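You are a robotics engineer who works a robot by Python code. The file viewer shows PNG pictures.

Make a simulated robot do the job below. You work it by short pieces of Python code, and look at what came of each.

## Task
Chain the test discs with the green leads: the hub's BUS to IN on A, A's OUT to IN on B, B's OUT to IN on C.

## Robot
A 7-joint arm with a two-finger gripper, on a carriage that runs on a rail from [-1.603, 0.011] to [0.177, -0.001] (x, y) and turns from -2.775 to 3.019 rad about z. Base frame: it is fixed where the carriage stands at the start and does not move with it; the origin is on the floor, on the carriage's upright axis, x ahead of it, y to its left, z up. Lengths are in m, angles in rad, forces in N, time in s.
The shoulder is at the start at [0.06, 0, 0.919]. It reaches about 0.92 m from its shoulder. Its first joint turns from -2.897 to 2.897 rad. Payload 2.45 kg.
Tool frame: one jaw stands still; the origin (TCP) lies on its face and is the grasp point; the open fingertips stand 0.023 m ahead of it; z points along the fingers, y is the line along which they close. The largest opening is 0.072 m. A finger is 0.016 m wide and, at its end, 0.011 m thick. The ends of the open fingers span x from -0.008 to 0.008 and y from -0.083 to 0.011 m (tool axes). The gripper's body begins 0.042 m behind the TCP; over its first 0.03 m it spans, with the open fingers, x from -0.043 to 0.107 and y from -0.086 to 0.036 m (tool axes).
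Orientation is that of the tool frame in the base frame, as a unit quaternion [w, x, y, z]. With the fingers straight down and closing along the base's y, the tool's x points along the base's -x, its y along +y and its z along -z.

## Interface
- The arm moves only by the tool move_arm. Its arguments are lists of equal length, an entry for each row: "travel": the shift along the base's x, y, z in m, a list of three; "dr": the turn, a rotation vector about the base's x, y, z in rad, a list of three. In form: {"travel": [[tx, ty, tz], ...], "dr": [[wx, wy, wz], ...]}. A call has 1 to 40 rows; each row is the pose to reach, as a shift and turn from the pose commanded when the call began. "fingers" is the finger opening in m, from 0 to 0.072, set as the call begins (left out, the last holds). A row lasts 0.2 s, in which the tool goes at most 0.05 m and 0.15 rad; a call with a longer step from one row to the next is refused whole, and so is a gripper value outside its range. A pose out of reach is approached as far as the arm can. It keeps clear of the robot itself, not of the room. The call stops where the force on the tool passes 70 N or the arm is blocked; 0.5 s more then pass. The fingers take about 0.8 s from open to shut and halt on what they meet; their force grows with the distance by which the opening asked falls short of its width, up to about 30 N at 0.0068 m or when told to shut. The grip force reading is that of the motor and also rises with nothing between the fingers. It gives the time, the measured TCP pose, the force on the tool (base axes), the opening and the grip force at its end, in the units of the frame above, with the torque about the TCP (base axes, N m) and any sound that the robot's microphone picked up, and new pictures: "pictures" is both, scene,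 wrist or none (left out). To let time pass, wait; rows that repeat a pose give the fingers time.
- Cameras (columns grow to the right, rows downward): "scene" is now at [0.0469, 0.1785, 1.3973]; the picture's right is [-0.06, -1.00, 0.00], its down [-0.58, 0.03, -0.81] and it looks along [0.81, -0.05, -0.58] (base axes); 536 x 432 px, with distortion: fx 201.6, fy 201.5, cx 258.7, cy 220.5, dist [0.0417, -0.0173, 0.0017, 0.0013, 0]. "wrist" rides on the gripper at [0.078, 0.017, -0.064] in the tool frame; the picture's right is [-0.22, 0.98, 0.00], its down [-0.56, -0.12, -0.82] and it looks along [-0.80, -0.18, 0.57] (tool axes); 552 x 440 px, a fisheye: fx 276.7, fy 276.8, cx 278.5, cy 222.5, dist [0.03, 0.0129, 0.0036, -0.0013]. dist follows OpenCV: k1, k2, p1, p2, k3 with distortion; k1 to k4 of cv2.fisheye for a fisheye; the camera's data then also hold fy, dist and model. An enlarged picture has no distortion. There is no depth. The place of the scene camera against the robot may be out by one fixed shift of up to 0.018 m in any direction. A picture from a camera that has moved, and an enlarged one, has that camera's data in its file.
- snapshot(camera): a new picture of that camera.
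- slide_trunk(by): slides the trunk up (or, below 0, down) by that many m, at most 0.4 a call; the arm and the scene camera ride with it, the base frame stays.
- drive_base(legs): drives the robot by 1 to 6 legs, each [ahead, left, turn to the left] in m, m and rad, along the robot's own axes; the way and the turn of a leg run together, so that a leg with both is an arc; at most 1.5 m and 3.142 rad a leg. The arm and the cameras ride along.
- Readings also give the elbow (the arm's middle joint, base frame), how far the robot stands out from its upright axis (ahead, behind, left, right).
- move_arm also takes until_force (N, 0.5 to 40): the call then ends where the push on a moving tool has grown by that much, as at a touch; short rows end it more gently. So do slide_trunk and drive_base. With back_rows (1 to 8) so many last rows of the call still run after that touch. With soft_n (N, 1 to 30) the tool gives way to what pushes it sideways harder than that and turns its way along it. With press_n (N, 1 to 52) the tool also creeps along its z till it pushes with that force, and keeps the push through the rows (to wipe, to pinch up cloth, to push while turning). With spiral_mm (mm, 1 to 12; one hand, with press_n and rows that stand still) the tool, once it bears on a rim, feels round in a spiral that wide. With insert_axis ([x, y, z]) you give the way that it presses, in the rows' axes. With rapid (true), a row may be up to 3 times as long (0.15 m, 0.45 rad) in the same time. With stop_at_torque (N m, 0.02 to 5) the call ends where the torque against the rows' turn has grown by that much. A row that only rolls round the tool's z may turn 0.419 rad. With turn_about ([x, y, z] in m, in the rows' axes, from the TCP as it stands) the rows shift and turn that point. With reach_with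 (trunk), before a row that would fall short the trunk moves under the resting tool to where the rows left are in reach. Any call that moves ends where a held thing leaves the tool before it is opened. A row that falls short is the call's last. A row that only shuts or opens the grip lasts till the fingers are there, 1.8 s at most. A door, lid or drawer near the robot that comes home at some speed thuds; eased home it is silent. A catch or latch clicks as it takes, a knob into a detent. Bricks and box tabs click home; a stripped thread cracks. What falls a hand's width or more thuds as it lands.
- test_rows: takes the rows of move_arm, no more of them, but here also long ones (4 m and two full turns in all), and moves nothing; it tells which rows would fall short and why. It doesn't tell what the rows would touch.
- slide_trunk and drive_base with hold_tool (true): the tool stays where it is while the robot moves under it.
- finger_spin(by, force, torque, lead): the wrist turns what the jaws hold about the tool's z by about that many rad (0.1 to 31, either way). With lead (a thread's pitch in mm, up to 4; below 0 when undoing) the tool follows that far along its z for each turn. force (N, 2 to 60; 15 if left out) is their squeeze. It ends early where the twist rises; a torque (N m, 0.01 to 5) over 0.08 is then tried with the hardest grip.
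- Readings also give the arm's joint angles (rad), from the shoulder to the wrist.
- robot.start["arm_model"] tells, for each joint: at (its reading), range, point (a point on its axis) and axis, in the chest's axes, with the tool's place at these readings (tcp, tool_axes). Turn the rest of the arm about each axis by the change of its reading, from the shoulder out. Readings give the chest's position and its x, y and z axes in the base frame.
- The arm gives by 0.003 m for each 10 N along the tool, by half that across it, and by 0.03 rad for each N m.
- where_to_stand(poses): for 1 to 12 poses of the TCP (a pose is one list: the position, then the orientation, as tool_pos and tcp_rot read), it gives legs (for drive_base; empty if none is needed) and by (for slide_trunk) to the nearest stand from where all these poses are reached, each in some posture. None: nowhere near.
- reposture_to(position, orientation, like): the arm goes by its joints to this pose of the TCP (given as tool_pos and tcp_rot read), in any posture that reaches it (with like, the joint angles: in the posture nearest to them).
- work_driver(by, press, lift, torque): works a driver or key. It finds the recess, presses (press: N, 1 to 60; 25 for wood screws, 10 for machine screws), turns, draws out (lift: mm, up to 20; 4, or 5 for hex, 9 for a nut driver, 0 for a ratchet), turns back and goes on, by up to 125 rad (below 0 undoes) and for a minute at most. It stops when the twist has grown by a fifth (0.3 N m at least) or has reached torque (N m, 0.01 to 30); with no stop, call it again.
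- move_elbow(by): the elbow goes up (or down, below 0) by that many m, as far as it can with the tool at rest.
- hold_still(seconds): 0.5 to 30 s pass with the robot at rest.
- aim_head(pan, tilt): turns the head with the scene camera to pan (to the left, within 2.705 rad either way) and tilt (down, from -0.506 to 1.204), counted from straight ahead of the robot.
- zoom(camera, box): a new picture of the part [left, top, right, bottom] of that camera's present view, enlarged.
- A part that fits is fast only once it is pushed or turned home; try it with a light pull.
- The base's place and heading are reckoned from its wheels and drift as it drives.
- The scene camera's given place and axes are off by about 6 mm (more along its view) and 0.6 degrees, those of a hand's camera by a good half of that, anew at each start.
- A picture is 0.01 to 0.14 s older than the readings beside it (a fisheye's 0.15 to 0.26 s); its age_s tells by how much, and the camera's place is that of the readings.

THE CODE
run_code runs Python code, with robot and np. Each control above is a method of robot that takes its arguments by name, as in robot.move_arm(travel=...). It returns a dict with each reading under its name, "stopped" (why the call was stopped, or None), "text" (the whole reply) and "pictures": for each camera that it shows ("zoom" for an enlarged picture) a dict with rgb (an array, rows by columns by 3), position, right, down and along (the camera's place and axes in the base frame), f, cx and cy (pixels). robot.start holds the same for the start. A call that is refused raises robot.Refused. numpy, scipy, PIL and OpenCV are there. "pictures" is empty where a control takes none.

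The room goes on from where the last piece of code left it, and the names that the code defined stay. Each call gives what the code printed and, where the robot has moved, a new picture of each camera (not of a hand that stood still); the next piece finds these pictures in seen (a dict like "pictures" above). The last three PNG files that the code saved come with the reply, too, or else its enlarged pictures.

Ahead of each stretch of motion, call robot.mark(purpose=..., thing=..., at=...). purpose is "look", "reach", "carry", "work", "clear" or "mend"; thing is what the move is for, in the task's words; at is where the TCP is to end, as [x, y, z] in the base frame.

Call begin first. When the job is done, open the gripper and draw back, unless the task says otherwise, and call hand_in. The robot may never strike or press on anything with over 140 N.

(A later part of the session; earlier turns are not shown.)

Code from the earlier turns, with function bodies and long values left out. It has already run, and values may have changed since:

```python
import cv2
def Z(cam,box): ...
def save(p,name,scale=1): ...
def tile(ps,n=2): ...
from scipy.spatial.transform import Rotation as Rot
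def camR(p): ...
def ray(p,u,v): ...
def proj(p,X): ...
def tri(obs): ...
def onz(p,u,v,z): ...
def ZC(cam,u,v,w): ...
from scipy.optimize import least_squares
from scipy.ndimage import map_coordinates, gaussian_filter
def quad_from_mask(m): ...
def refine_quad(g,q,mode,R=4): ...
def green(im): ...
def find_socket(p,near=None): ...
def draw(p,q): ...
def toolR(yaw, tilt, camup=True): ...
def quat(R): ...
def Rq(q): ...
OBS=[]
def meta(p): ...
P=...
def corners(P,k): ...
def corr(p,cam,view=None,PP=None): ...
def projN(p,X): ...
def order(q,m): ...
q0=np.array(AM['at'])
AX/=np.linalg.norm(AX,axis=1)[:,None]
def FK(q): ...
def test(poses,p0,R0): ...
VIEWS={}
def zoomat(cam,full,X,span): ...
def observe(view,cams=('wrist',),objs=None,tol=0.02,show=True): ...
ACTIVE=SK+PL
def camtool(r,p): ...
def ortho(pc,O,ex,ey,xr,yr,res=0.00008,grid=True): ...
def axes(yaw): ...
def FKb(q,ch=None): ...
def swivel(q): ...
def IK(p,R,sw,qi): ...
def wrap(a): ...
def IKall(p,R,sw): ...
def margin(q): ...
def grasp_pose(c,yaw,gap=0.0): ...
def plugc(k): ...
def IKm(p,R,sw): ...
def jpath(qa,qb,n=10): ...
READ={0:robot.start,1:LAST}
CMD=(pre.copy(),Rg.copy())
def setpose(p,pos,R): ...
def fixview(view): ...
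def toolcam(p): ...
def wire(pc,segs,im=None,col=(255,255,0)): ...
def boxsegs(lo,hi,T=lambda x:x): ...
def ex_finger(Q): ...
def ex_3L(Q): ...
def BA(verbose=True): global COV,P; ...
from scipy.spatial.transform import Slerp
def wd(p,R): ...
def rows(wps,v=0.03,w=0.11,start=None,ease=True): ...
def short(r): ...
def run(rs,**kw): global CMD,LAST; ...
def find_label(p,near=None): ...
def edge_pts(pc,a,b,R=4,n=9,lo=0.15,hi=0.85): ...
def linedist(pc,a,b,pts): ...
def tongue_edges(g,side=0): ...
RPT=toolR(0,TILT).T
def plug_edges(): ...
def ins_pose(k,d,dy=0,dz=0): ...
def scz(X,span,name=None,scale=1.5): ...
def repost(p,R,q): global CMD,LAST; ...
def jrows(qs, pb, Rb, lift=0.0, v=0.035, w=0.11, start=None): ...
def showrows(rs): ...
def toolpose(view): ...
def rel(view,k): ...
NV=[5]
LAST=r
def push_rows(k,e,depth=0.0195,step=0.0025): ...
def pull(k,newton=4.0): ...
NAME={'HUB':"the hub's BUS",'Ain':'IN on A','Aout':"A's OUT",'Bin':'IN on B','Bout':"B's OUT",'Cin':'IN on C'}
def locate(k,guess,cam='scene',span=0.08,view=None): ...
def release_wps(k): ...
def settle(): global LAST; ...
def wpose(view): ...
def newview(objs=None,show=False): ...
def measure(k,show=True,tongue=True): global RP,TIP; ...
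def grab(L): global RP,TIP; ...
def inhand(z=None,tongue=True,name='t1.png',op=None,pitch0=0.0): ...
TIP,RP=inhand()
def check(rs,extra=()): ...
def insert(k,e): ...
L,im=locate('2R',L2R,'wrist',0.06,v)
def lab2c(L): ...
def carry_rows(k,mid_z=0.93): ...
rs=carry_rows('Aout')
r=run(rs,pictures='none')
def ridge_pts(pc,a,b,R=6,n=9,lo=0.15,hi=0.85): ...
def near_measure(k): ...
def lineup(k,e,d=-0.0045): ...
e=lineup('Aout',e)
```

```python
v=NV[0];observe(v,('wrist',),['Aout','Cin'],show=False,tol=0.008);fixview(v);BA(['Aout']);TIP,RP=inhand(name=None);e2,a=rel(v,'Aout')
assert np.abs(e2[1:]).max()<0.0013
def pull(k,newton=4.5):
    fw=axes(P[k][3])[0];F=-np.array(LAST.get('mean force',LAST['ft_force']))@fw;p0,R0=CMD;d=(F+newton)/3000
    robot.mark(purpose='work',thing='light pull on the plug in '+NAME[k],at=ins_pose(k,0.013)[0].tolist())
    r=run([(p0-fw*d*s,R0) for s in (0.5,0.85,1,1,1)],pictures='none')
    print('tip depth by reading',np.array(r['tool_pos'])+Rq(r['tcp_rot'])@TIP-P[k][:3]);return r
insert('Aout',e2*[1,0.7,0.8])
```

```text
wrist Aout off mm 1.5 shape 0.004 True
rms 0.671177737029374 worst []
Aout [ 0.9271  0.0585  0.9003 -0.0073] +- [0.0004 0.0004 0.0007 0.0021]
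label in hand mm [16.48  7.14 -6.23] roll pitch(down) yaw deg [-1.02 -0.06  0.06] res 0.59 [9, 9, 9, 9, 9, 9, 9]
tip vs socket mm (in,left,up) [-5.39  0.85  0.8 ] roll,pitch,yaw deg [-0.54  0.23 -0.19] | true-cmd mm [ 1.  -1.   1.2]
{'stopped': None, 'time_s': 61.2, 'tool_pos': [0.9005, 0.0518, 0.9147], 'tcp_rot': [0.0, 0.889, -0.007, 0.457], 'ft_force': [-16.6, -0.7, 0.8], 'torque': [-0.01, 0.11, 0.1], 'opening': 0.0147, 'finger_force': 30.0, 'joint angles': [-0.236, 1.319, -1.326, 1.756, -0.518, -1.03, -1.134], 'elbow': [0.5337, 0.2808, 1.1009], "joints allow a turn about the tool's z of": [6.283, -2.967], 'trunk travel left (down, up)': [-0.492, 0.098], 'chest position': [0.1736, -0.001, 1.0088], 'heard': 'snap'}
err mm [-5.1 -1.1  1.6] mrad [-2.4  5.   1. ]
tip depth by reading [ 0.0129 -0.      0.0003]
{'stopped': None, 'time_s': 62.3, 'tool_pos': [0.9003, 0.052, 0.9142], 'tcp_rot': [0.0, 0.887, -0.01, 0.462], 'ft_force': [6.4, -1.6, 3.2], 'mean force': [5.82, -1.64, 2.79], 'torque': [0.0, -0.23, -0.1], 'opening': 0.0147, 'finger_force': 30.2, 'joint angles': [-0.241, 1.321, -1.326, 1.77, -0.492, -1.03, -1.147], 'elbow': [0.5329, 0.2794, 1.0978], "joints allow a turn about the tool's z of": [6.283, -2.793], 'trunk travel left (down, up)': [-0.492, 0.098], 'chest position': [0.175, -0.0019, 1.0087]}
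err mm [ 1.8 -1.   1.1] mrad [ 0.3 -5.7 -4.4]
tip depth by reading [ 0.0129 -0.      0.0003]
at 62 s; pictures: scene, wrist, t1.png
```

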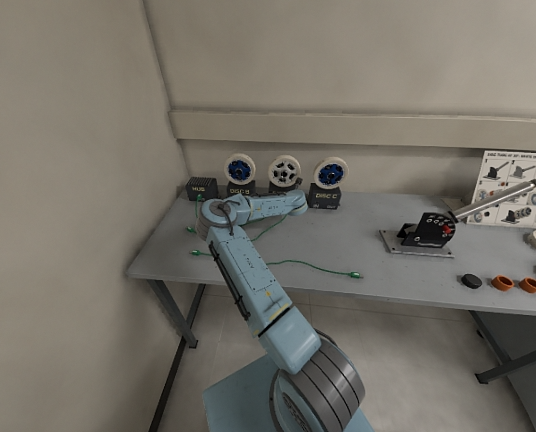

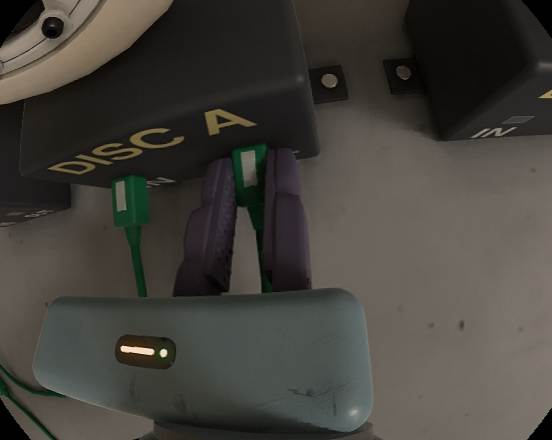

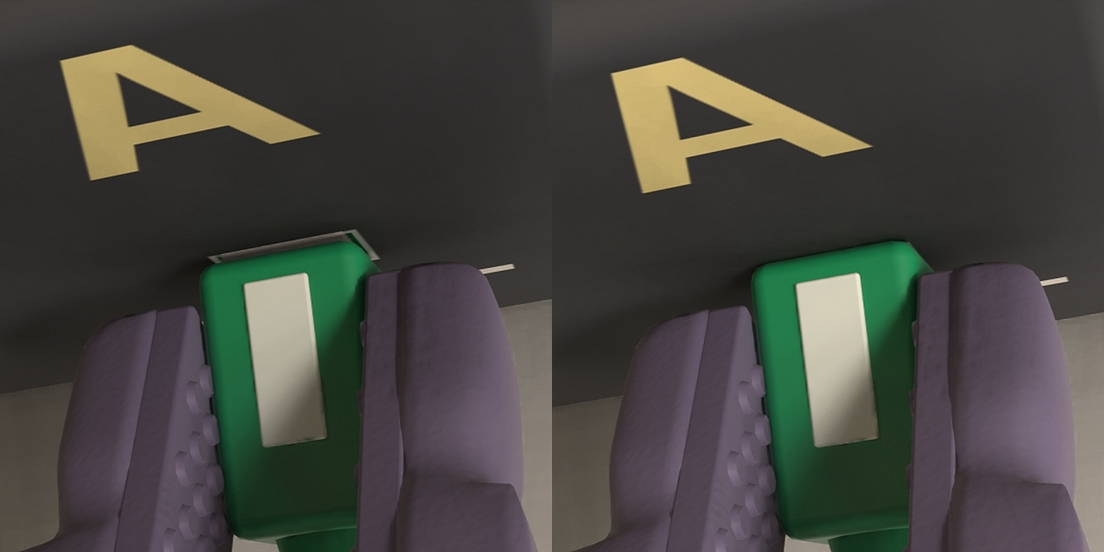

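```python
def insert(k,e):
    robot.mark(purpose='work',thing='plug into '+NAME[k],at=ins_pose(k,0.013)[0].tolist())
    r=run(push_rows(k,e,0.0205),until_force=27,pictures='none')
    d=np.array(r['tool_pos'])+Rq(r['tcp_rot'])@TIP-P[k][:3];print('tip depth by reading',d)
    ims=[Z('wrist',[195,100,305,210])]
    if r.get('heard') and d[0]>0.01 and not r['stopped']:
        pull(k);ims.append(Z('wrist',[195,100,305,210]))
    save(tile(ims),'t1.png')
ACTIVE.remove('Aout');ACTIVE.remove('2L')
SC=corr(VIEWS[1,'scene'],'scene',1)
L2L,im=locate('2L',np.r_[onz(SC,189,229,0.875)[:2],1.1])
save(tile([im,scz([0.72,0.42,0.87],0.3),Z('wrist',[0,320,120,440])]),'t1.png')
def Jac(q):
    p,R,_=FKb(q);J=np.zeros((6,7))
    for i in range(7):
        d=q.copy();d[i]+=1e-5;a,B,_=FKb(d);J[:3,i]=(a-p)/1e-5;J[3:,i]=Rot.from_matrix(B@R.T).as_rotvec()/1e-5
    return J
def simIK(q,rs):
    q=np.array(q,float);out=[]
    for p,R in rs:
        for it in range(12):
            a,B,_=FKb(q);er=np.r_[p-a,Rot.from_matrix(R@B.T).as_rotvec()];J=Jac(q);q=q+J.T@np.linalg.solve(J@J.T+1e-4*np.eye(6),er*(0.3 if it<6 else 1))
        out.append(q.copy())
    return out
print(simIK([-0.11,0.956,-0.855,2.115,-0.766,0.59,-1.021],rs)[-1],'observed [-0.264, 1.307, -1.337, 1.84, -0.473, -1.075, -1.169]')
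```

```text
2L [0.7256 0.4798 0.8749 1.075 ] label size mm [np.float64(6.28), np.float64(15.45)] skew deg 1.1
[-0.2686  1.3034 -1.3316  1.8465 -0.4699 -1.0697 -1.1775] observed [-0.264, 1.307, -1.337, 1.84, -0.473, -1.075, -1.169]
at 62 s; pictures: t1.png
```

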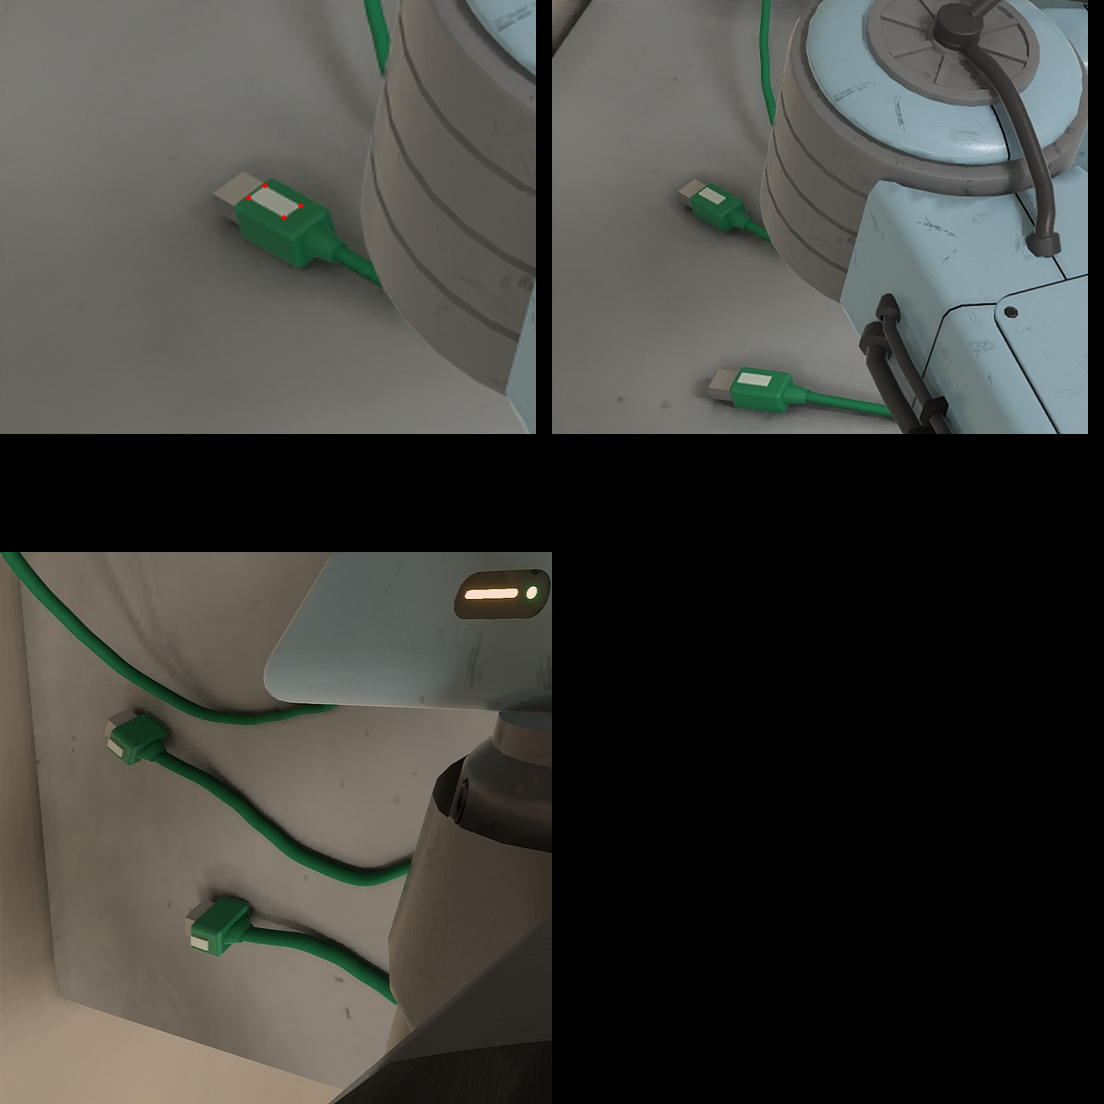

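```python
def report(name,qs):
    pts=[FKb(q)[2] for q in qs]
    def bulge(q):
        R=np.eye(3)
        for i in range(5): R=R@Rot.from_rotvec(AX[i]*(q[i]-q0[i])).as_matrix()
        return -(R@AX[5])[2]
    print(name,'end q',qs[-1].round(2),'sw %.2f'%swivel(qs[-1]),'min elbow z %.3f max elbow y %.3f'%(min(p[3][2] for p in pts),max(p[3][1] for p in pts)),'margin %.2f'%min(margin(q) for q in qs),'maxstep %.2f'%np.abs(np.diff(qs,axis=0)).max(),'bulge up min %.2f'%min(bulge(q) for q in qs))
    return qs[-1]
def pregrasp(L):
    pg,Rg=grasp_pose(lab2c(L),L[3],0.003);return pg+[0,0,0.035]-axes(L[3])[0]*0.008,Rg
def transit(start,L):
    p0,R0=start;p1,R1=pregrasp(L);S=Slerp([0,1],Rot.from_matrix([R0,R1]))
    a=p0+(p1-p0)*0.08+[-0.03,0,0];a[2]=0.965;b=p0+(p1-p0)*0.88;b[2]=0.945
    return rows([(a,S(0.1).as_matrix()),(b,S(0.88).as_matrix()),(p1,R1)],v=0.036,w=0.125,start=start)
def carry_rows(k,mid_z=0.93,start=None,d=-0.008):
    p0,R0=start or CMD;p1,R1=ins_pose(k,-0.04,0,0.005);S=Slerp([0,1],Rot.from_matrix([R0,R1]))
    a=p0+(p1-p0)*0.03;a[2]=p0[2]+0.022
    m=(p0+p1)/2+[-0.02,0,0];m[2]=mid_z
    return rows([(a,S(0.02).as_matrix()),(m,S(0.55).as_matrix()),(p1,R1),ins_pose(k,d)],v=0.028,w=0.115,start=(p0,R0))
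q=np.array(LAST['joint angles']);st=CMD
for L_,k in ((L2L,'Bin'),(P['1L'],'Bout'),(P['1R'],'Cin')):
    st=(st[0]+[-.03,-.004,.03],st[1]);g_=grasp_pose(lab2c(L_),L_[3],0.002)
    q=report('to plug',simIK(q,[st]+transit(st,L_)+[g_]))
    st=ins_pose(k,0.013);q=report('to '+k,simIK(q,carry_rows(k,start=g_)+[st]))
```

```text
to plug end q [-0.76  1.26 -1.16  1.78 -0.36 -1.43 -1.47] sw 1.06 min elbow z 1.118 max elbow y 0.398 margin 0.48 maxstep 0.06 bulge up min 0.94
to Bin end q [-0.54  1.28 -1.18  1.44 -1.22 -0.41 -0.6 ] sw 1.08 min elbow z 1.111 max elbow y 0.405 margin 0.71 maxstep 0.14 bulge up min 0.70
to plug end q [-0.71  1.08 -1.02  2.1  -0.44 -1.87 -1.83] sw 0.85 min elbow z 1.139 max elbow y 0.385 margin 0.45 maxstep 0.13 bulge up min 0.74
to Bout end q [-0.47  1.21 -1.12  1.58 -0.87 -0.47 -1.05] sw 1.00 min elbow z 1.137 max elbow y 0.379 margin 0.39 maxstep 0.11 bulge up min 0.91
to plug end q [-0.21  1.06 -1.08  2.42 -0.8   0.14 -0.8 ] sw 0.88 min elbow z 1.166 max elbow y 0.353 margin 0.14 maxstep 0.13 bulge up min 0.79
to Cin end q [ 0.02  1.33 -1.33  1.73 -0.41 -1.28 -1.18] sw 1.24 min elbow z 1.096 max elbow y 0.308 margin 0.12 maxstep 0.13 bulge up min 0.81
at 62 s; pictures: none, as the robot has not moved
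```

```python
def leave_and_reach(k,L,name,thing):
    rel_=rows(release_wps(k),v=0.012,ease=False);rs=transit(rel_[-1],L);check(rel_+rs)
    robot.mark(purpose='clear',thing='plug in '+NAME[k],at=rel_[-1][0].tolist())
    r=run([CMD]+rel_,fingers=0.028,pictures='none');assert not r['stopped']
    a_=Z('wrist',[175,50,335,210])
    robot.mark(purpose='reach',thing=thing,at=grasp_pose(lab2c(L),L[3],0.002)[0].tolist())
    r=run(rs,pictures='none');assert not r['stopped']
    v=newview(list(ACTIVE));BA([]);L2,im=locate(name,L,'wrist',0.06,v)
    print('true-cmd',toolpose(v)[0]-CMD[0]);save(tile([a_,im]),'t1.png');return L2,v
L,v=leave_and_reach('Aout',L2L,'2L','left plug of the second green lead')
```

```text
21 every row is in reach
{'stopped': None, 'time_s': 64.4, 'tool_pos': [0.8669, 0.0497, 0.9417], 'tcp_rot': [0.0, 0.888, -0.008, 0.46], 'ft_force': [0.2, 0.5, 1.2], 'torque': [0.0, 0.02, 0.02], 'opening': 0.0283, 'finger_force': 0.1, 'joint angles': [-0.293, 1.246, -1.36, 1.887, -0.525, -1.075, -1.175], 'elbow': [0.5143, 0.2912, 1.1304], "joints allow a turn about the tool's z of": [6.283, -2.967], 'trunk travel left (down, up)': [-0.492, 0.098], 'chest position': [0.1747, -0.0018, 1.0087]}
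err mm [-1.6  0.5 -1.4] mrad [-1.6 -1.3 -0.8]
{'stopped': None, 'time_s': 68.1, 'tool_pos': [0.7236, 0.4512, 0.9146], 'tcp_rot': [-0.235, 0.763, 0.453, 0.396], 'ft_force': [0.0, -0.1, 0.2], 'torque': [-0.04, 0.0, -0.01], 'opening': 0.0283, 'finger_force': 0.1, 'joint angles': [-0.77, 1.192, -1.19, 1.805, -0.429, -1.436, -1.449], 'elbow': [0.3583, 0.3899, 1.1474], "joints allow a turn about the tool's z of": [6.283, -2.793], 'trunk travel left (down, up)': [-0.492, 0.098], 'chest position': [0.1747, -0.0018, 1.0084]}
err mm [ 0.1 -1.6 -1.9] mrad [-2.3  1.1 -3.5]
wrist 1L off mm 6.9 shape 0.270 False
rms 0.671177737029374 worst []
no label
true-cmd [ 0.     -0.001  -0.0004]
at 69 s; pictures: scene, wrist, t1.png
```

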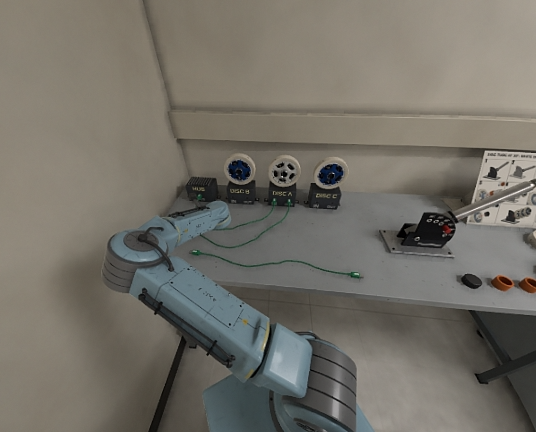

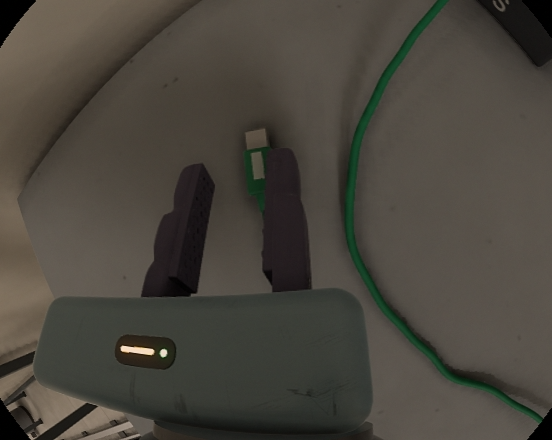

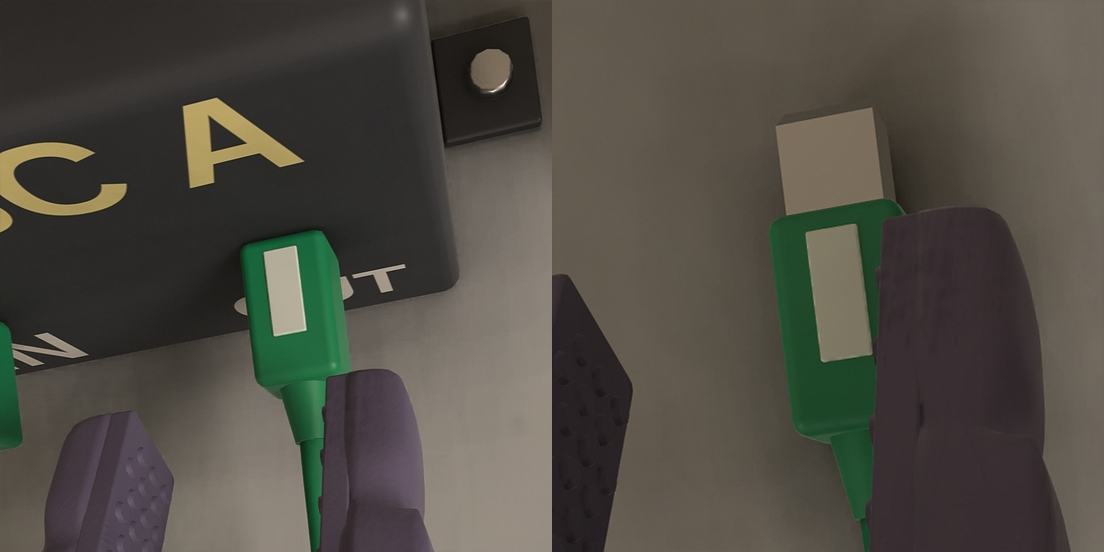

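```python
_fl=find_label
def find_label(p,near=None):
    q=_fl(p,near)
    if q is not None: return q
    g=gaussian_filter(p['rgb'].astype(float)@[.3,.59,.11],0.7);red=gaussian_filter(p['rgb'][...,0].astype(float),0.8);u,v=np.round(near).astype(int)
    M=cv2.morphologyEx((red>0.72*red[v,u]).astype(np.uint8),cv2.MORPH_OPEN,np.ones((5,5)));n,lab=cv2.connectedComponents(M);m=lab==lab[v,u]
    if m.sum()>40000 or m.sum()<150: return None
    q=quad_from_mask(m)
    return None if q is None else refine_quad(g,q,'edge',3)
L,im=locate('2L',L2L,'wrist',0.06,v);save(im,'t3.png')
assert np.linalg.norm(L[:2]-L2L[:2])<0.004
L=0.7*L+0.3*L2L;L[2]+=0.0003
grab(L)
rs=carry_rows('Bin',0.945);showrows(rs);check(rs,[ins_pose('Bin',0.02)]);report('carry',simIK(LAST['joint angles'],rs))
```

```text
2L [0.7258 0.4796 0.8749 1.0754] label size mm [np.float64(6.15), np.float64(15.17)] skew deg -0.1
{'stopped': None, 'time_s': 69.7, 'tool_pos': [0.7268, 0.4613, 0.8806], 'tcp_rot': [-0.235, 0.763, 0.453, 0.396], 'ft_force': [-0.2, 0.1, -0.6], 'torque': [0.01, -0.01, 0.02], 'opening': 0.0283, 'finger_force': 0.0, 'joint angles': [-0.757, 1.258, -1.157, 1.773, -0.365, -1.426, -1.468], 'elbow': [0.3655, 0.3993, 1.1186], "joints allow a turn about the tool's z of": [6.283, -2.618], 'trunk travel left (down, up)': [-0.492, 0.098], 'chest position': [0.174, -0.0019, 1.0065]}
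err mm [ 0.2  1.1 -1.2] mrad [-2.3  1.1 -3.8]
{'stopped': None, 'time_s': 70.5, 'tool_pos': [0.7267, 0.4612, 0.881], 'tcp_rot': [-0.236, 0.763, 0.453, 0.397], 'ft_force': [0.2, 0.4, 0.6], 'mean force': [0.09, -0.1, -0.07], 'torque': [0.02, 0.02, 0.01], 'opening': 0.0146, 'finger_force': 29.8, 'joint angles': [-0.757, 1.258, -1.157, 1.773, -0.365, -1.426, -1.468], 'elbow': [0.368, 0.3963, 1.1195], "joints allow a turn about the tool's z of": [6.283, -2.618], 'trunk travel left (down, up)': [-0.492, 0.098], 'chest position': [0.1739, -0.002, 1.0065]}
err mm [ 0.1  1.  -0.8] mrad [ 0.1  0.5 -3.5]
label in hand mm [16.    7.04 -6.44] roll pitch(down) yaw deg [-0.13  0.54  0.05] res 0.34 [9, 9, 9, 9, 9, 9, 9]
[0.729 0.458 0.897] yaw 61 pitch 0 roll -0
[0.732 0.454 0.907] yaw 59 pitch 0 roll -0
[0.735 0.449 0.915] yaw 55 pitch 0 roll -0
[0.739 0.441 0.924] yaw 50 pitch 0 roll -0
[0.745 0.43  0.932] yaw 45 pitch 0 roll -0
[0.752 0.417 0.94 ] yaw 39 pitch 0 roll -0
[0.761 0.402 0.944] yaw 32 pitch 0 roll -0
[0.772 0.386 0.945] yaw 26 pitch 0 roll 0
[0.787 0.367 0.941] yaw 19 pitch 0 roll 0
[0.804 0.347 0.934] yaw 13 pitch 0 roll 0
[0.822 0.332 0.927] yaw 8 pitch 0 roll 0
[0.838 0.324 0.922] yaw 3 pitch 1 roll 0
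[0.853 0.322 0.919] yaw -0 pitch 1 roll 0
[0.867 0.322 0.916] yaw -0 pitch 1 roll 0
[0.882 0.322 0.914] yaw -0 pitch 1 roll 0
15 every row is in reach
carry end q [-0.6   1.29 -1.21  1.52 -1.12 -0.42 -0.68] sw 1.12 min elbow z 1.110 max elbow y 0.403 margin 0.71 maxstep 0.14 bulge up min 0.73
at 71 s; pictures: scene, wrist, t3.png, t1.png
```

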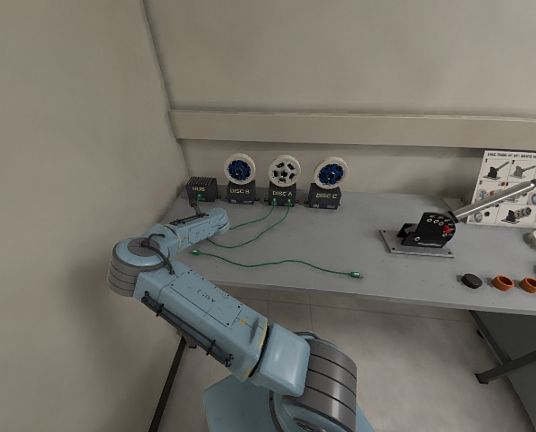

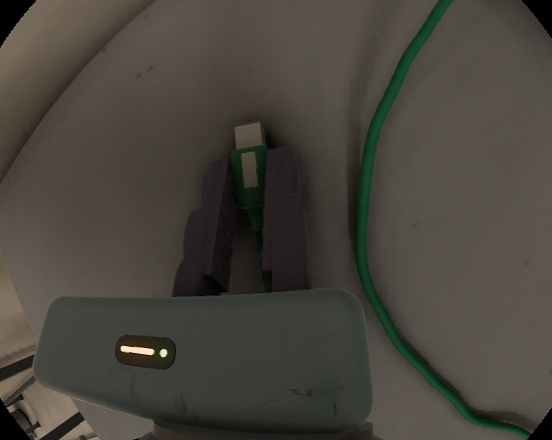

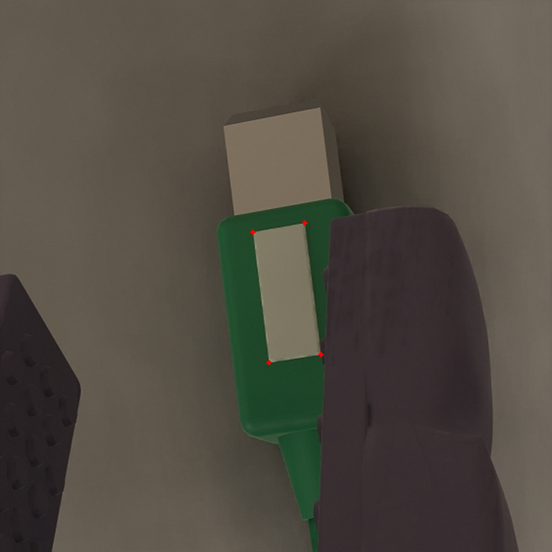

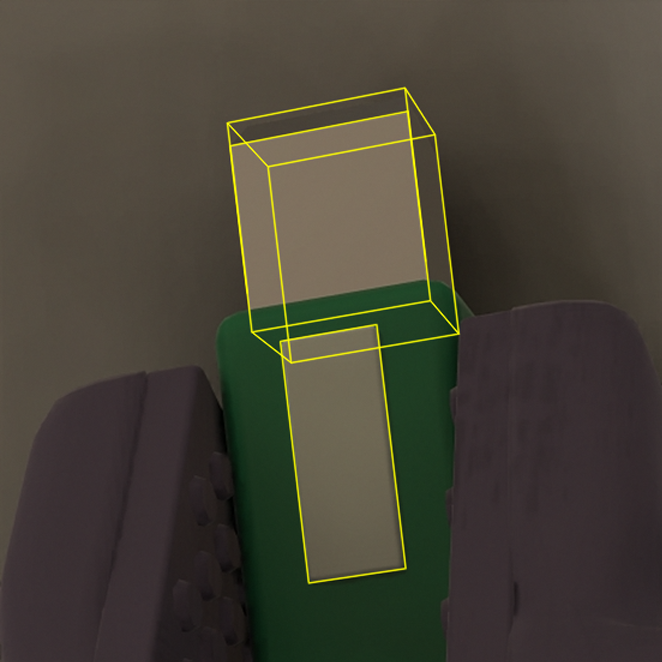

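```python
robot.mark(purpose='carry',thing="second green lead to IN on B",at=ins_pose('Bin',0.013)[0].tolist())
r=run(rs,pictures='none');assert not r['stopped']
e,a=measure('Bin')
```

```text
{'stopped': None, 'time_s': 74.0, 'tool_pos': [0.8818, 0.3217, 0.9153], 'tcp_rot': [0.0, 0.885, -0.003, 0.466], 'ft_force': [-0.1, 1.1, -0.2], 'torque': [0.02, -0.03, -0.01], 'opening': 0.0146, 'finger_force': 30.2, 'joint angles': [-0.599, 1.29, -1.222, 1.515, -1.124, -0.431, -0.665], 'elbow': [0.4225, 0.3707, 1.1092], "joints allow a turn about the tool's z of": [6.283, -3.316], 'trunk travel left (down, up)': [-0.492, 0.098], 'chest position': [0.1739, -0.0011, 1.0087]}
err mm [-0.  -0.   1.2] mrad [0.6 0.  2.5]
wrist Bin off mm 0.8 shape 0.002 True
wrist Bout off mm 0.7 shape 0.003 True
rms 0.6633488302913848 worst []
Bin [ 0.9289  0.3285  0.9003 -0.0071] +- [0.0004 0.0004 0.0007 0.002 ]
(13, 'wrist') [-0.0001 -0.0005 -0.0001  0.0002 -0.0001 -0.0003] +- [0.0003 0.0003 0.0003 0.0014 0.0013 0.0011]
label in hand mm [16.06  7.08 -6.94] roll pitch(down) yaw deg [-0.08  0.08  0.25] res 0.5 [9, 9, 9, 9, 9, 9, 9]
tip vs socket mm (in,left,up) [-6.44  0.15  0.49] roll,pitch,yaw deg [ 0.05 -0.45  0.33] | true-cmd mm [ 1.4 -0.   0.8]
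at 74 s; pictures: scene, wrist, obs.png, t2.png
```

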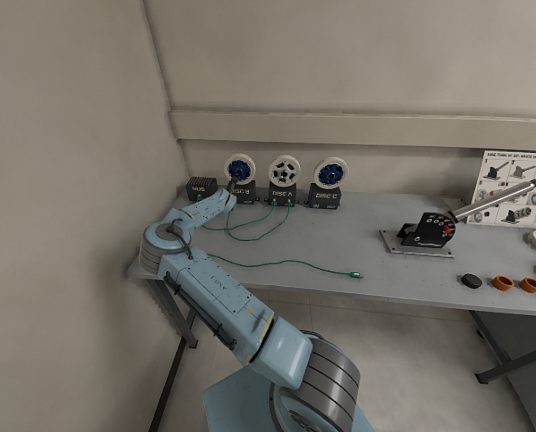

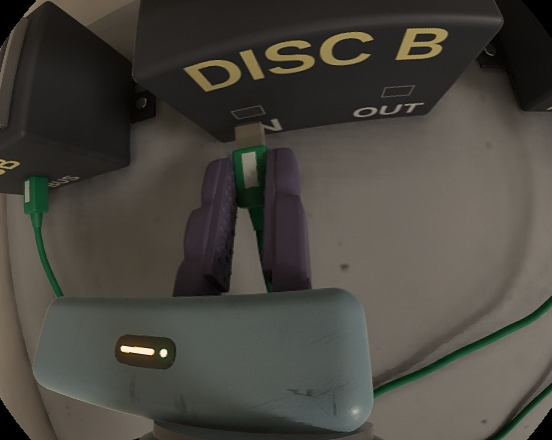

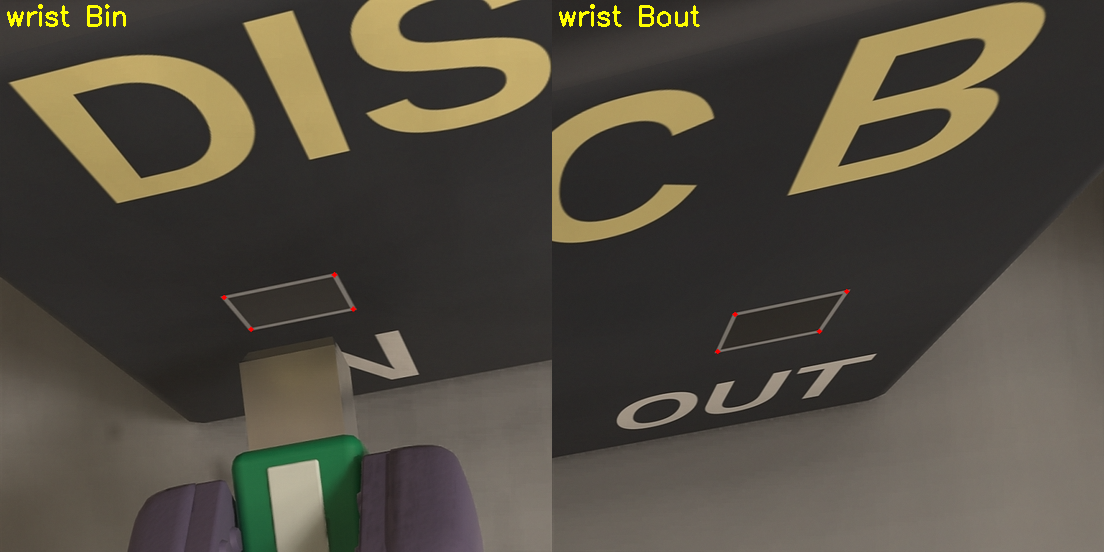

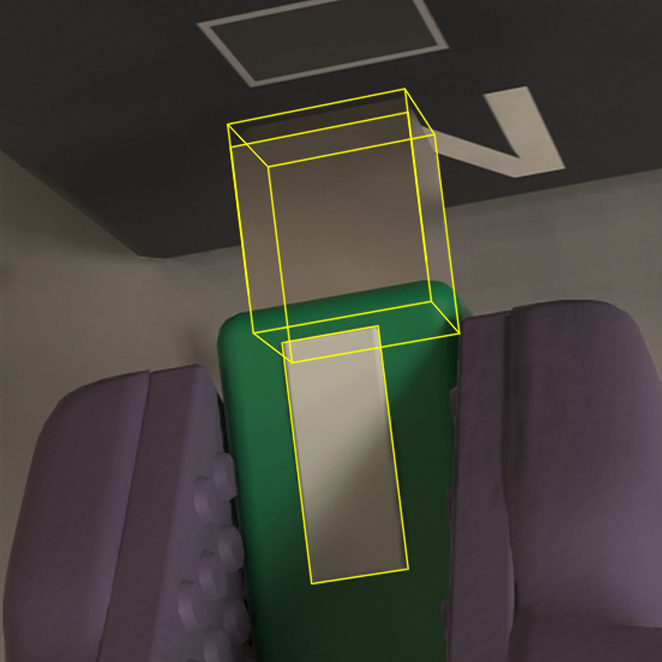

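```python
insert('Bin',e)
scz([0.75,0.2,0.87],0.6,'t2.png',1.6)
```

```text
{'stopped': None, 'time_s': 77.0, 'tool_pos': [0.9031, 0.3219, 0.9147], 'tcp_rot': [0.0, 0.887, -0.002, 0.462], 'ft_force': [-16.0, -2.5, 1.4], 'torque': [-0.05, 0.14, 0.0], 'opening': 0.0146, 'finger_force': 29.4, 'joint angles': [-0.539, 1.293, -1.194, 1.426, -1.239, -0.415, -0.572], 'elbow': [0.4438, 0.3591, 1.108], "joints allow a turn about the tool's z of": [6.283, -3.316], 'trunk travel left (down, up)': [-0.492, 0.098], 'chest position': [0.172, -0.0008, 1.0081], 'heard': 'snap'}
err mm [-5.7  0.5  1.1] mrad [-0.3  9.   4.3]
tip depth by reading [ 0.0133  0.0005 -0.0001]
{'stopped': None, 'time_s': 78.1, 'tool_pos': [0.903, 0.3219, 0.9145], 'tcp_rot': [0.0, 0.885, -0.003, 0.466], 'ft_force': [-1.4, 0.6, 0.5], 'mean force': [-0.41, -0.28, 0.41], 'torque': [0.0, 0.04, 0.02], 'opening': 0.0146, 'finger_force': 30.4, 'joint angles': [-0.546, 1.293, -1.196, 1.435, -1.22, -0.41, -0.59], 'elbow': [0.4436, 0.3638, 1.1068], "joints allow a turn about the tool's z of": [6.283, -3.316], 'trunk travel left (down, up)': [-0.492, 0.098], 'chest position': [0.1741, -0.0011, 1.0089]}
err mm [1.1 0.5 0.9] mrad [0.6 0.  2.5]
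tip depth by reading [0.0134 0.0004 0.0001]
at 78 s; pictures: scene, wrist, t1.png, t2.png
```

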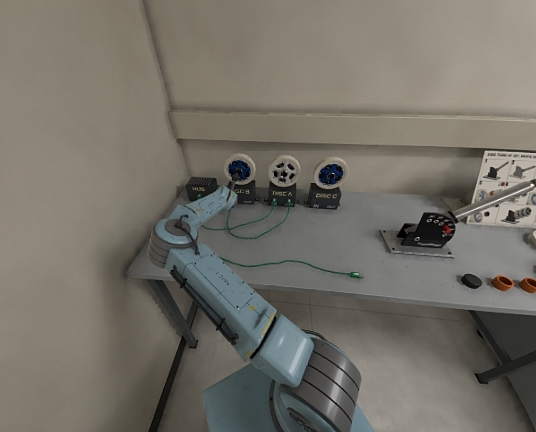

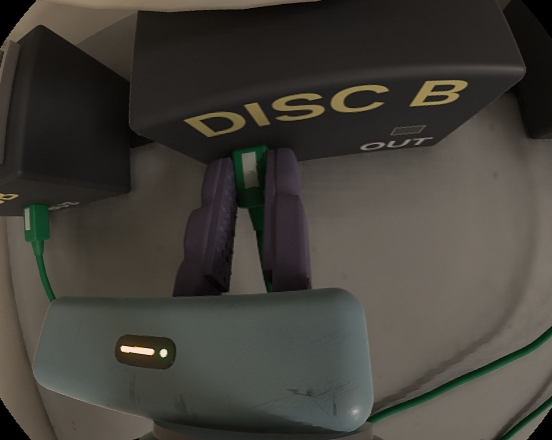

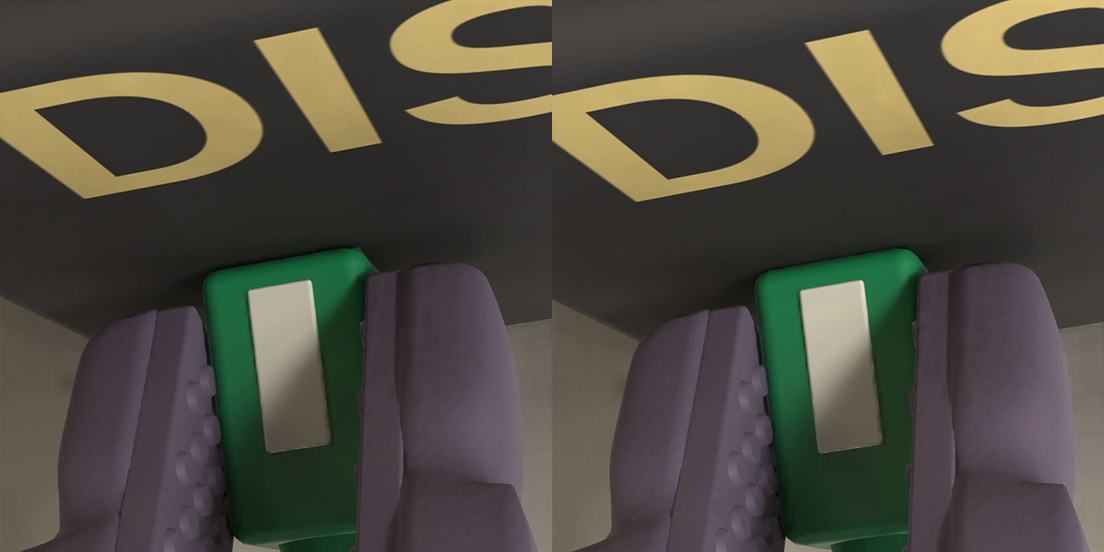

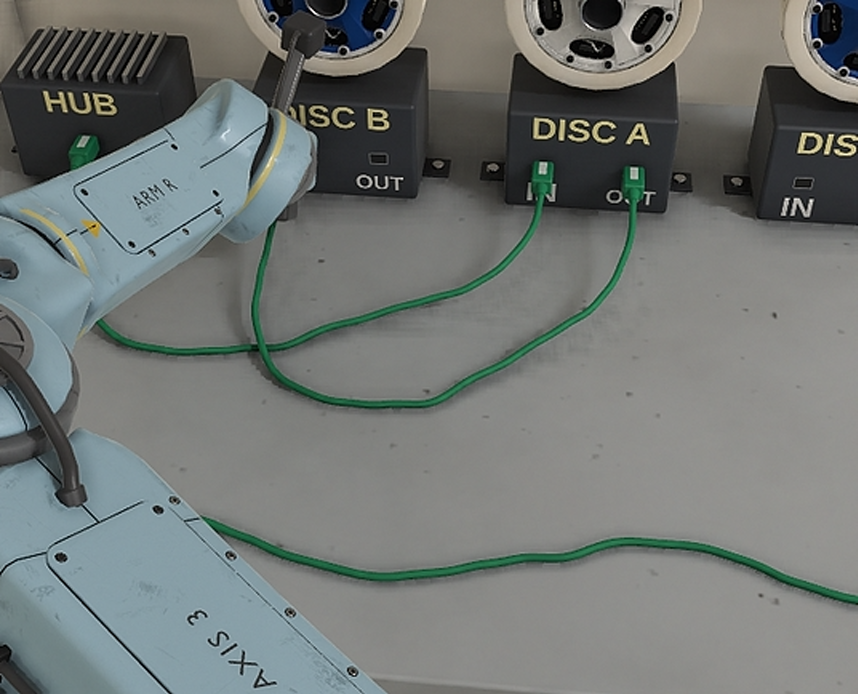

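```python
r=pull('Bin',4.0)
d=np.array(r['tool_pos'])+Rq(r['tcp_rot'])@TIP-P['Bin'][:3]
assert r['mean force'][0]>2 and d[0]>0.0125
ACTIVE.remove('Bin')
L,v=leave_and_reach('Bin',P['1L'].copy(),'1L','left plug of the third green lead')
```

```text
{'stopped': None, 'time_s': 79.2, 'tool_pos': [0.9029, 0.3219, 0.9143], 'tcp_rot': [0.0, 0.884, -0.004, 0.467], 'ft_force': [5.9, 0.5, -0.1], 'mean force': [5.33, 0.91, -0.12], 'torque': [0.04, -0.07, 0.0], 'opening': 0.0146, 'finger_force': 29.6, 'joint angles': [-0.548, 1.295, -1.197, 1.438, -1.204, -0.408, -0.602], 'elbow': [0.4436, 0.3638, 1.1068], "joints allow a turn about the tool's z of": [6.283, -3.316], 'trunk travel left (down, up)': [-0.492, 0.098], 'chest position': [0.1744, -0.001, 1.0089]}
err mm [2.4 0.5 0.7] mrad [ 1.5 -2.7  0.7]
tip depth by reading [0.0133 0.0004 0.    ]
21 every row is in reach
{'stopped': None, 'time_s': 81.2, 'tool_pos': [0.8712, 0.319, 0.9421], 'tcp_rot': [0.0, 0.884, -0.004, 0.467], 'ft_force': [0.1, 0.2, -0.6], 'torque': [0.03, 0.0, -0.02], 'opening': 0.0279, 'finger_force': 0.1, 'joint angles': [-0.627, 1.227, -1.23, 1.567, -1.157, -0.435, -0.681], 'elbow': [0.4127, 0.3719, 1.1325], "joints allow a turn about the tool's z of": [6.283, -3.316], 'trunk travel left (down, up)': [-0.492, 0.098], 'chest position': [0.1741, -0.001, 1.0089]}
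err mm [ 0.8  1.4 -1.5] mrad [ 1.5 -2.7  0.7]
{'stopped': None, 'time_s': 85.0, 'tool_pos': [0.6116, 0.3892, 0.9147], 'tcp_rot': [-0.316, 0.648, 0.604, 0.34], 'ft_force': [-1.3, -0.1, 1.0], 'torque': [0.02, -0.02, -0.03], 'opening': 0.0279, 'finger_force': 0.1, 'joint angles': [-0.731, 1.018, -1.086, 2.114, -0.494, -1.876, -1.789], 'elbow': [0.3641, 0.3576, 1.2093], "joints allow a turn about the tool's z of": [6.283, -2.269], 'trunk travel left (down, up)': [-0.492, 0.098], 'chest position': [0.1753, -0.0008, 1.0107]}
err mm [-1.8 -0.2 -1.7] mrad [ 5.3 -1.6  0.1]
wrist 1L off mm 1.0 shape 0.025 True
rms 0.7070827064226212 worst [(14, 'wrist', '1L', 5.3)]
1L [0.6042 0.4148 0.8748 1.4758] label size mm [np.float64(6.03), np.float64(15.13)] skew deg 1.2
true-cmd [-0.0006  0.0005 -0.0007]
at 86 s; pictures: scene, wrist, t1.png
```

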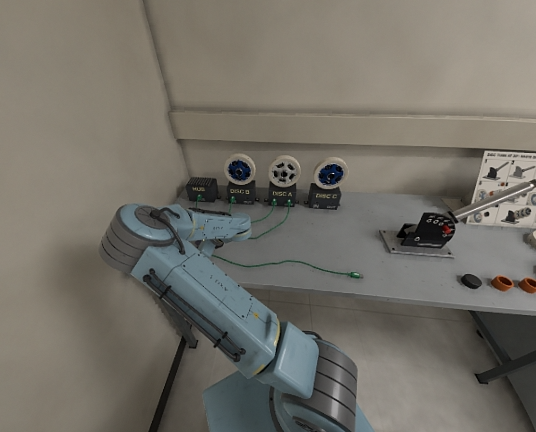

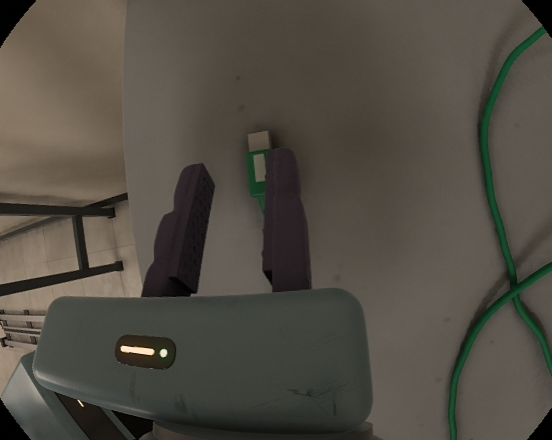

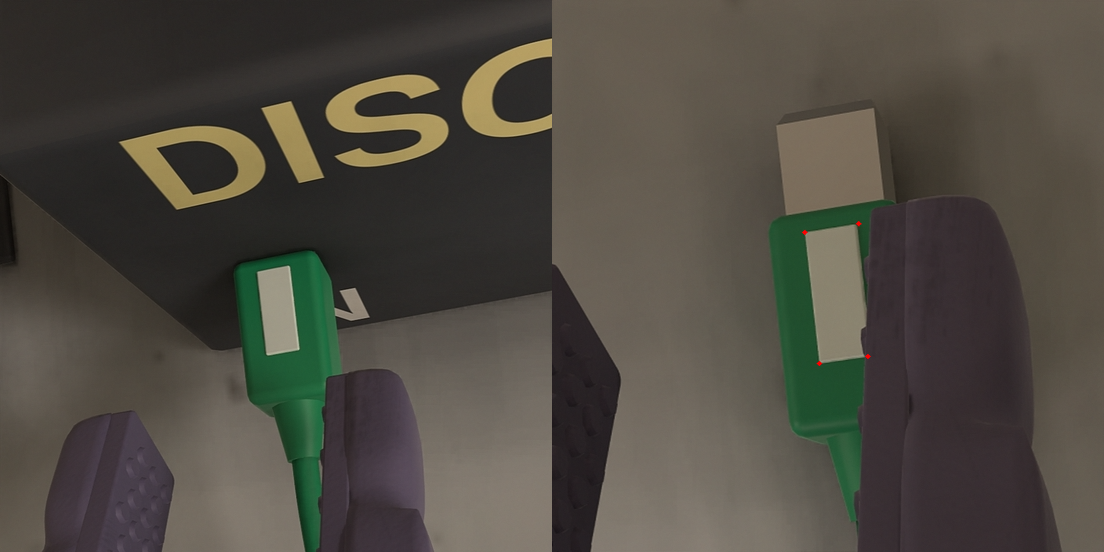

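```python
OBS[:]=[o for o in OBS if o['view']!=14];BA(['1L']);ACTIVE.remove('1L');ACTIVE.remove('1R')
L=P['1L']+[0.0006,-0.0003,0.0003,0]
grab(L)
rs=carry_rows('Bout',0.95);showrows(rs[::2]);check(rs,[ins_pose('Bout',0.02)]);report('carry',simIK(LAST['joint angles'],rs))
```

```text
rms 0.6633488308657375 worst []
1L [0.6041 0.4149 0.8748 1.4999] +- [0.0004 0.0004 0.0007 0.0032]
{'stopped': None, 'time_s': 86.6, 'tool_pos': [0.6129, 0.3981, 0.8808], 'tcp_rot': [-0.315, 0.648, 0.605, 0.338], 'ft_force': [0.6, 0.3, -0.5], 'torque': [0.0, 0.04, 0.0], 'opening': 0.0279, 'finger_force': 0.0, 'joint angles': [-0.716, 1.084, -1.033, 2.094, -0.426, -1.883, -1.813], 'elbow': [0.3733, 0.3678, 1.1793], "joints allow a turn about the tool's z of": [6.283, -2.269], 'trunk travel left (down, up)': [-0.492, 0.098], 'chest position': [0.174, -0.0006, 1.0079]}
err mm [-0.6  0.9 -0.9] mrad [ 0.9 -0.8  1.9]
{'stopped': None, 'time_s': 87.4, 'tool_pos': [0.6127, 0.3979, 0.8812], 'tcp_rot': [-0.316, 0.648, 0.605, 0.338], 'ft_force': [-0.3, -0.8, -0.1], 'mean force': [-0.48, 0.14, 0.33], 'torque': [0.01, 0.04, 0.03], 'opening': 0.0147, 'finger_force': 30.3, 'joint angles': [-0.714, 1.084, -1.033, 2.094, -0.426, -1.883, -1.813], 'elbow': [0.3722, 0.3684, 1.1777], "joints allow a turn about the tool's z of": [6.283, -2.269], 'trunk travel left (down, up)': [-0.492, 0.098], 'chest position': [0.1739, -0.0008, 1.0079]}
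err mm [-0.8  0.7 -0.5] mrad [2.2 0.4 2.6]
label in hand mm [16.16  7.39 -6.46] roll pitch(down) yaw deg [-1.31  0.63  0.44] res 0.31 [9, 9, 9, 9, 9, 9, 9]
[0.617 0.395 0.896] yaw 85 pitch 0 roll 0
[0.628 0.388 0.912] yaw 79 pitch 0 roll 0
[0.642 0.377 0.926] yaw 71 pitch 0 roll 0
[0.662 0.36  0.939] yaw 60 pitch 0 roll 0
[0.689 0.34  0.948] yaw 47 pitch 1 roll 0
[0.723 0.317 0.949] yaw 34 pitch 1 roll 1
[0.763 0.287 0.941] yaw 21 pitch 1 roll 1
[0.804 0.263 0.929] yaw 11 pitch 1 roll 1
[0.838 0.252 0.921] yaw 2 pitch 1 roll 1
[0.867 0.251 0.916] yaw -1 pitch 1 roll 1
20 every row is in reach
carry end q [-0.53  1.24 -1.19  1.66 -0.77 -0.53 -1.05] sw 1.07 min elbow z 1.128 max elbow y 0.381 margin 0.39 maxstep 0.11 bulge up min 0.91
at 87 s; pictures: scene, wrist, t1.png
```

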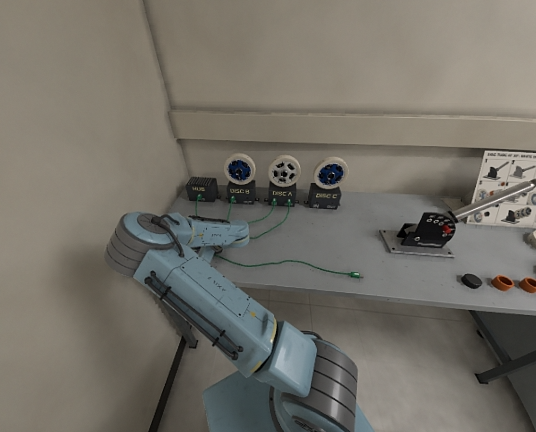

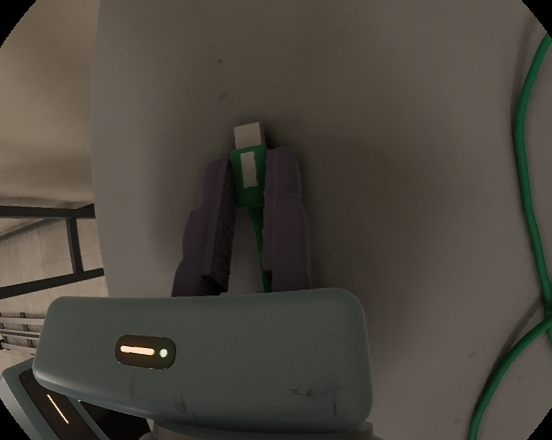

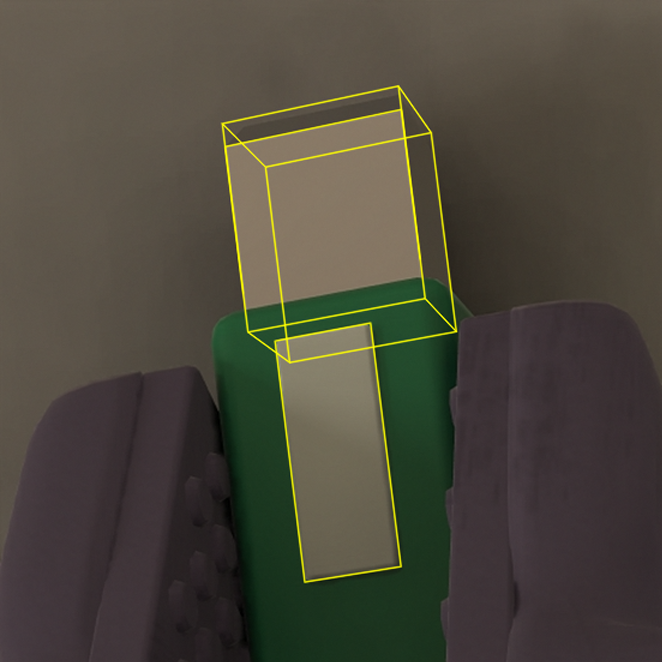

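```python
def soften(): 
    global RP
    RP=RPT@Rot.from_rotvec(0.5*Rot.from_matrix(RPT.T@RP).as_rotvec()).as_matrix()
soften();rs=carry_rows('Bout',0.95)
robot.mark(purpose='carry',thing="third green lead to B's OUT",at=ins_pose('Bout',0.013)[0].tolist())
r=run(rs,pictures='none');assert not r['stopped']
e,a=measure('Bout')
```

```text
{'stopped': None, 'time_s': 91.8, 'tool_pos': [0.8803, 0.2522, 0.9143], 'tcp_rot': [-0.003, 0.886, -0.008, 0.465], 'ft_force': [-0.2, 0.1, -0.2], 'torque': [-0.01, -0.01, 0.01], 'opening': 0.0147, 'finger_force': 29.3, 'joint angles': [-0.538, 1.239, -1.199, 1.662, -0.792, -0.531, -1.033], 'elbow': [0.4423, 0.3545, 1.1272], "joints allow a turn about the tool's z of": [6.283, -3.142], 'trunk travel left (down, up)': [-0.492, 0.098], 'chest position': [0.1739, -0.0007, 1.0083]}
err mm [-0.8  0.8  0.1] mrad [ 1.3 -1.1 -0.5]
wrist Bout off mm 0.4 shape 0.002 True
rms 0.6590085556801428 worst []
Bout [ 0.9284  0.2585  0.9002 -0.007 ] +- [0.0004 0.0004 0.0007 0.0021]
(15, 'wrist') [-0.0001  0.     -0.0003 -0.     -0.0001 -0.    ] +- [0.0003 0.0003 0.0005 0.0014 0.0014 0.0015]
label in hand mm [16.19  7.27 -6.95] roll pitch(down) yaw deg [-1.19  0.15  0.7 ] res 0.46 [9, 9, 9, 9, 9, 8, 9]
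tip vs socket mm (in,left,up) [-8.26  0.36  0.64] roll,pitch,yaw deg [-0.47 -0.28  0.47] | true-cmd mm [-0.4  0.3  0.8]
at 92 s; pictures: scene, wrist, obs.png, t2.png
```

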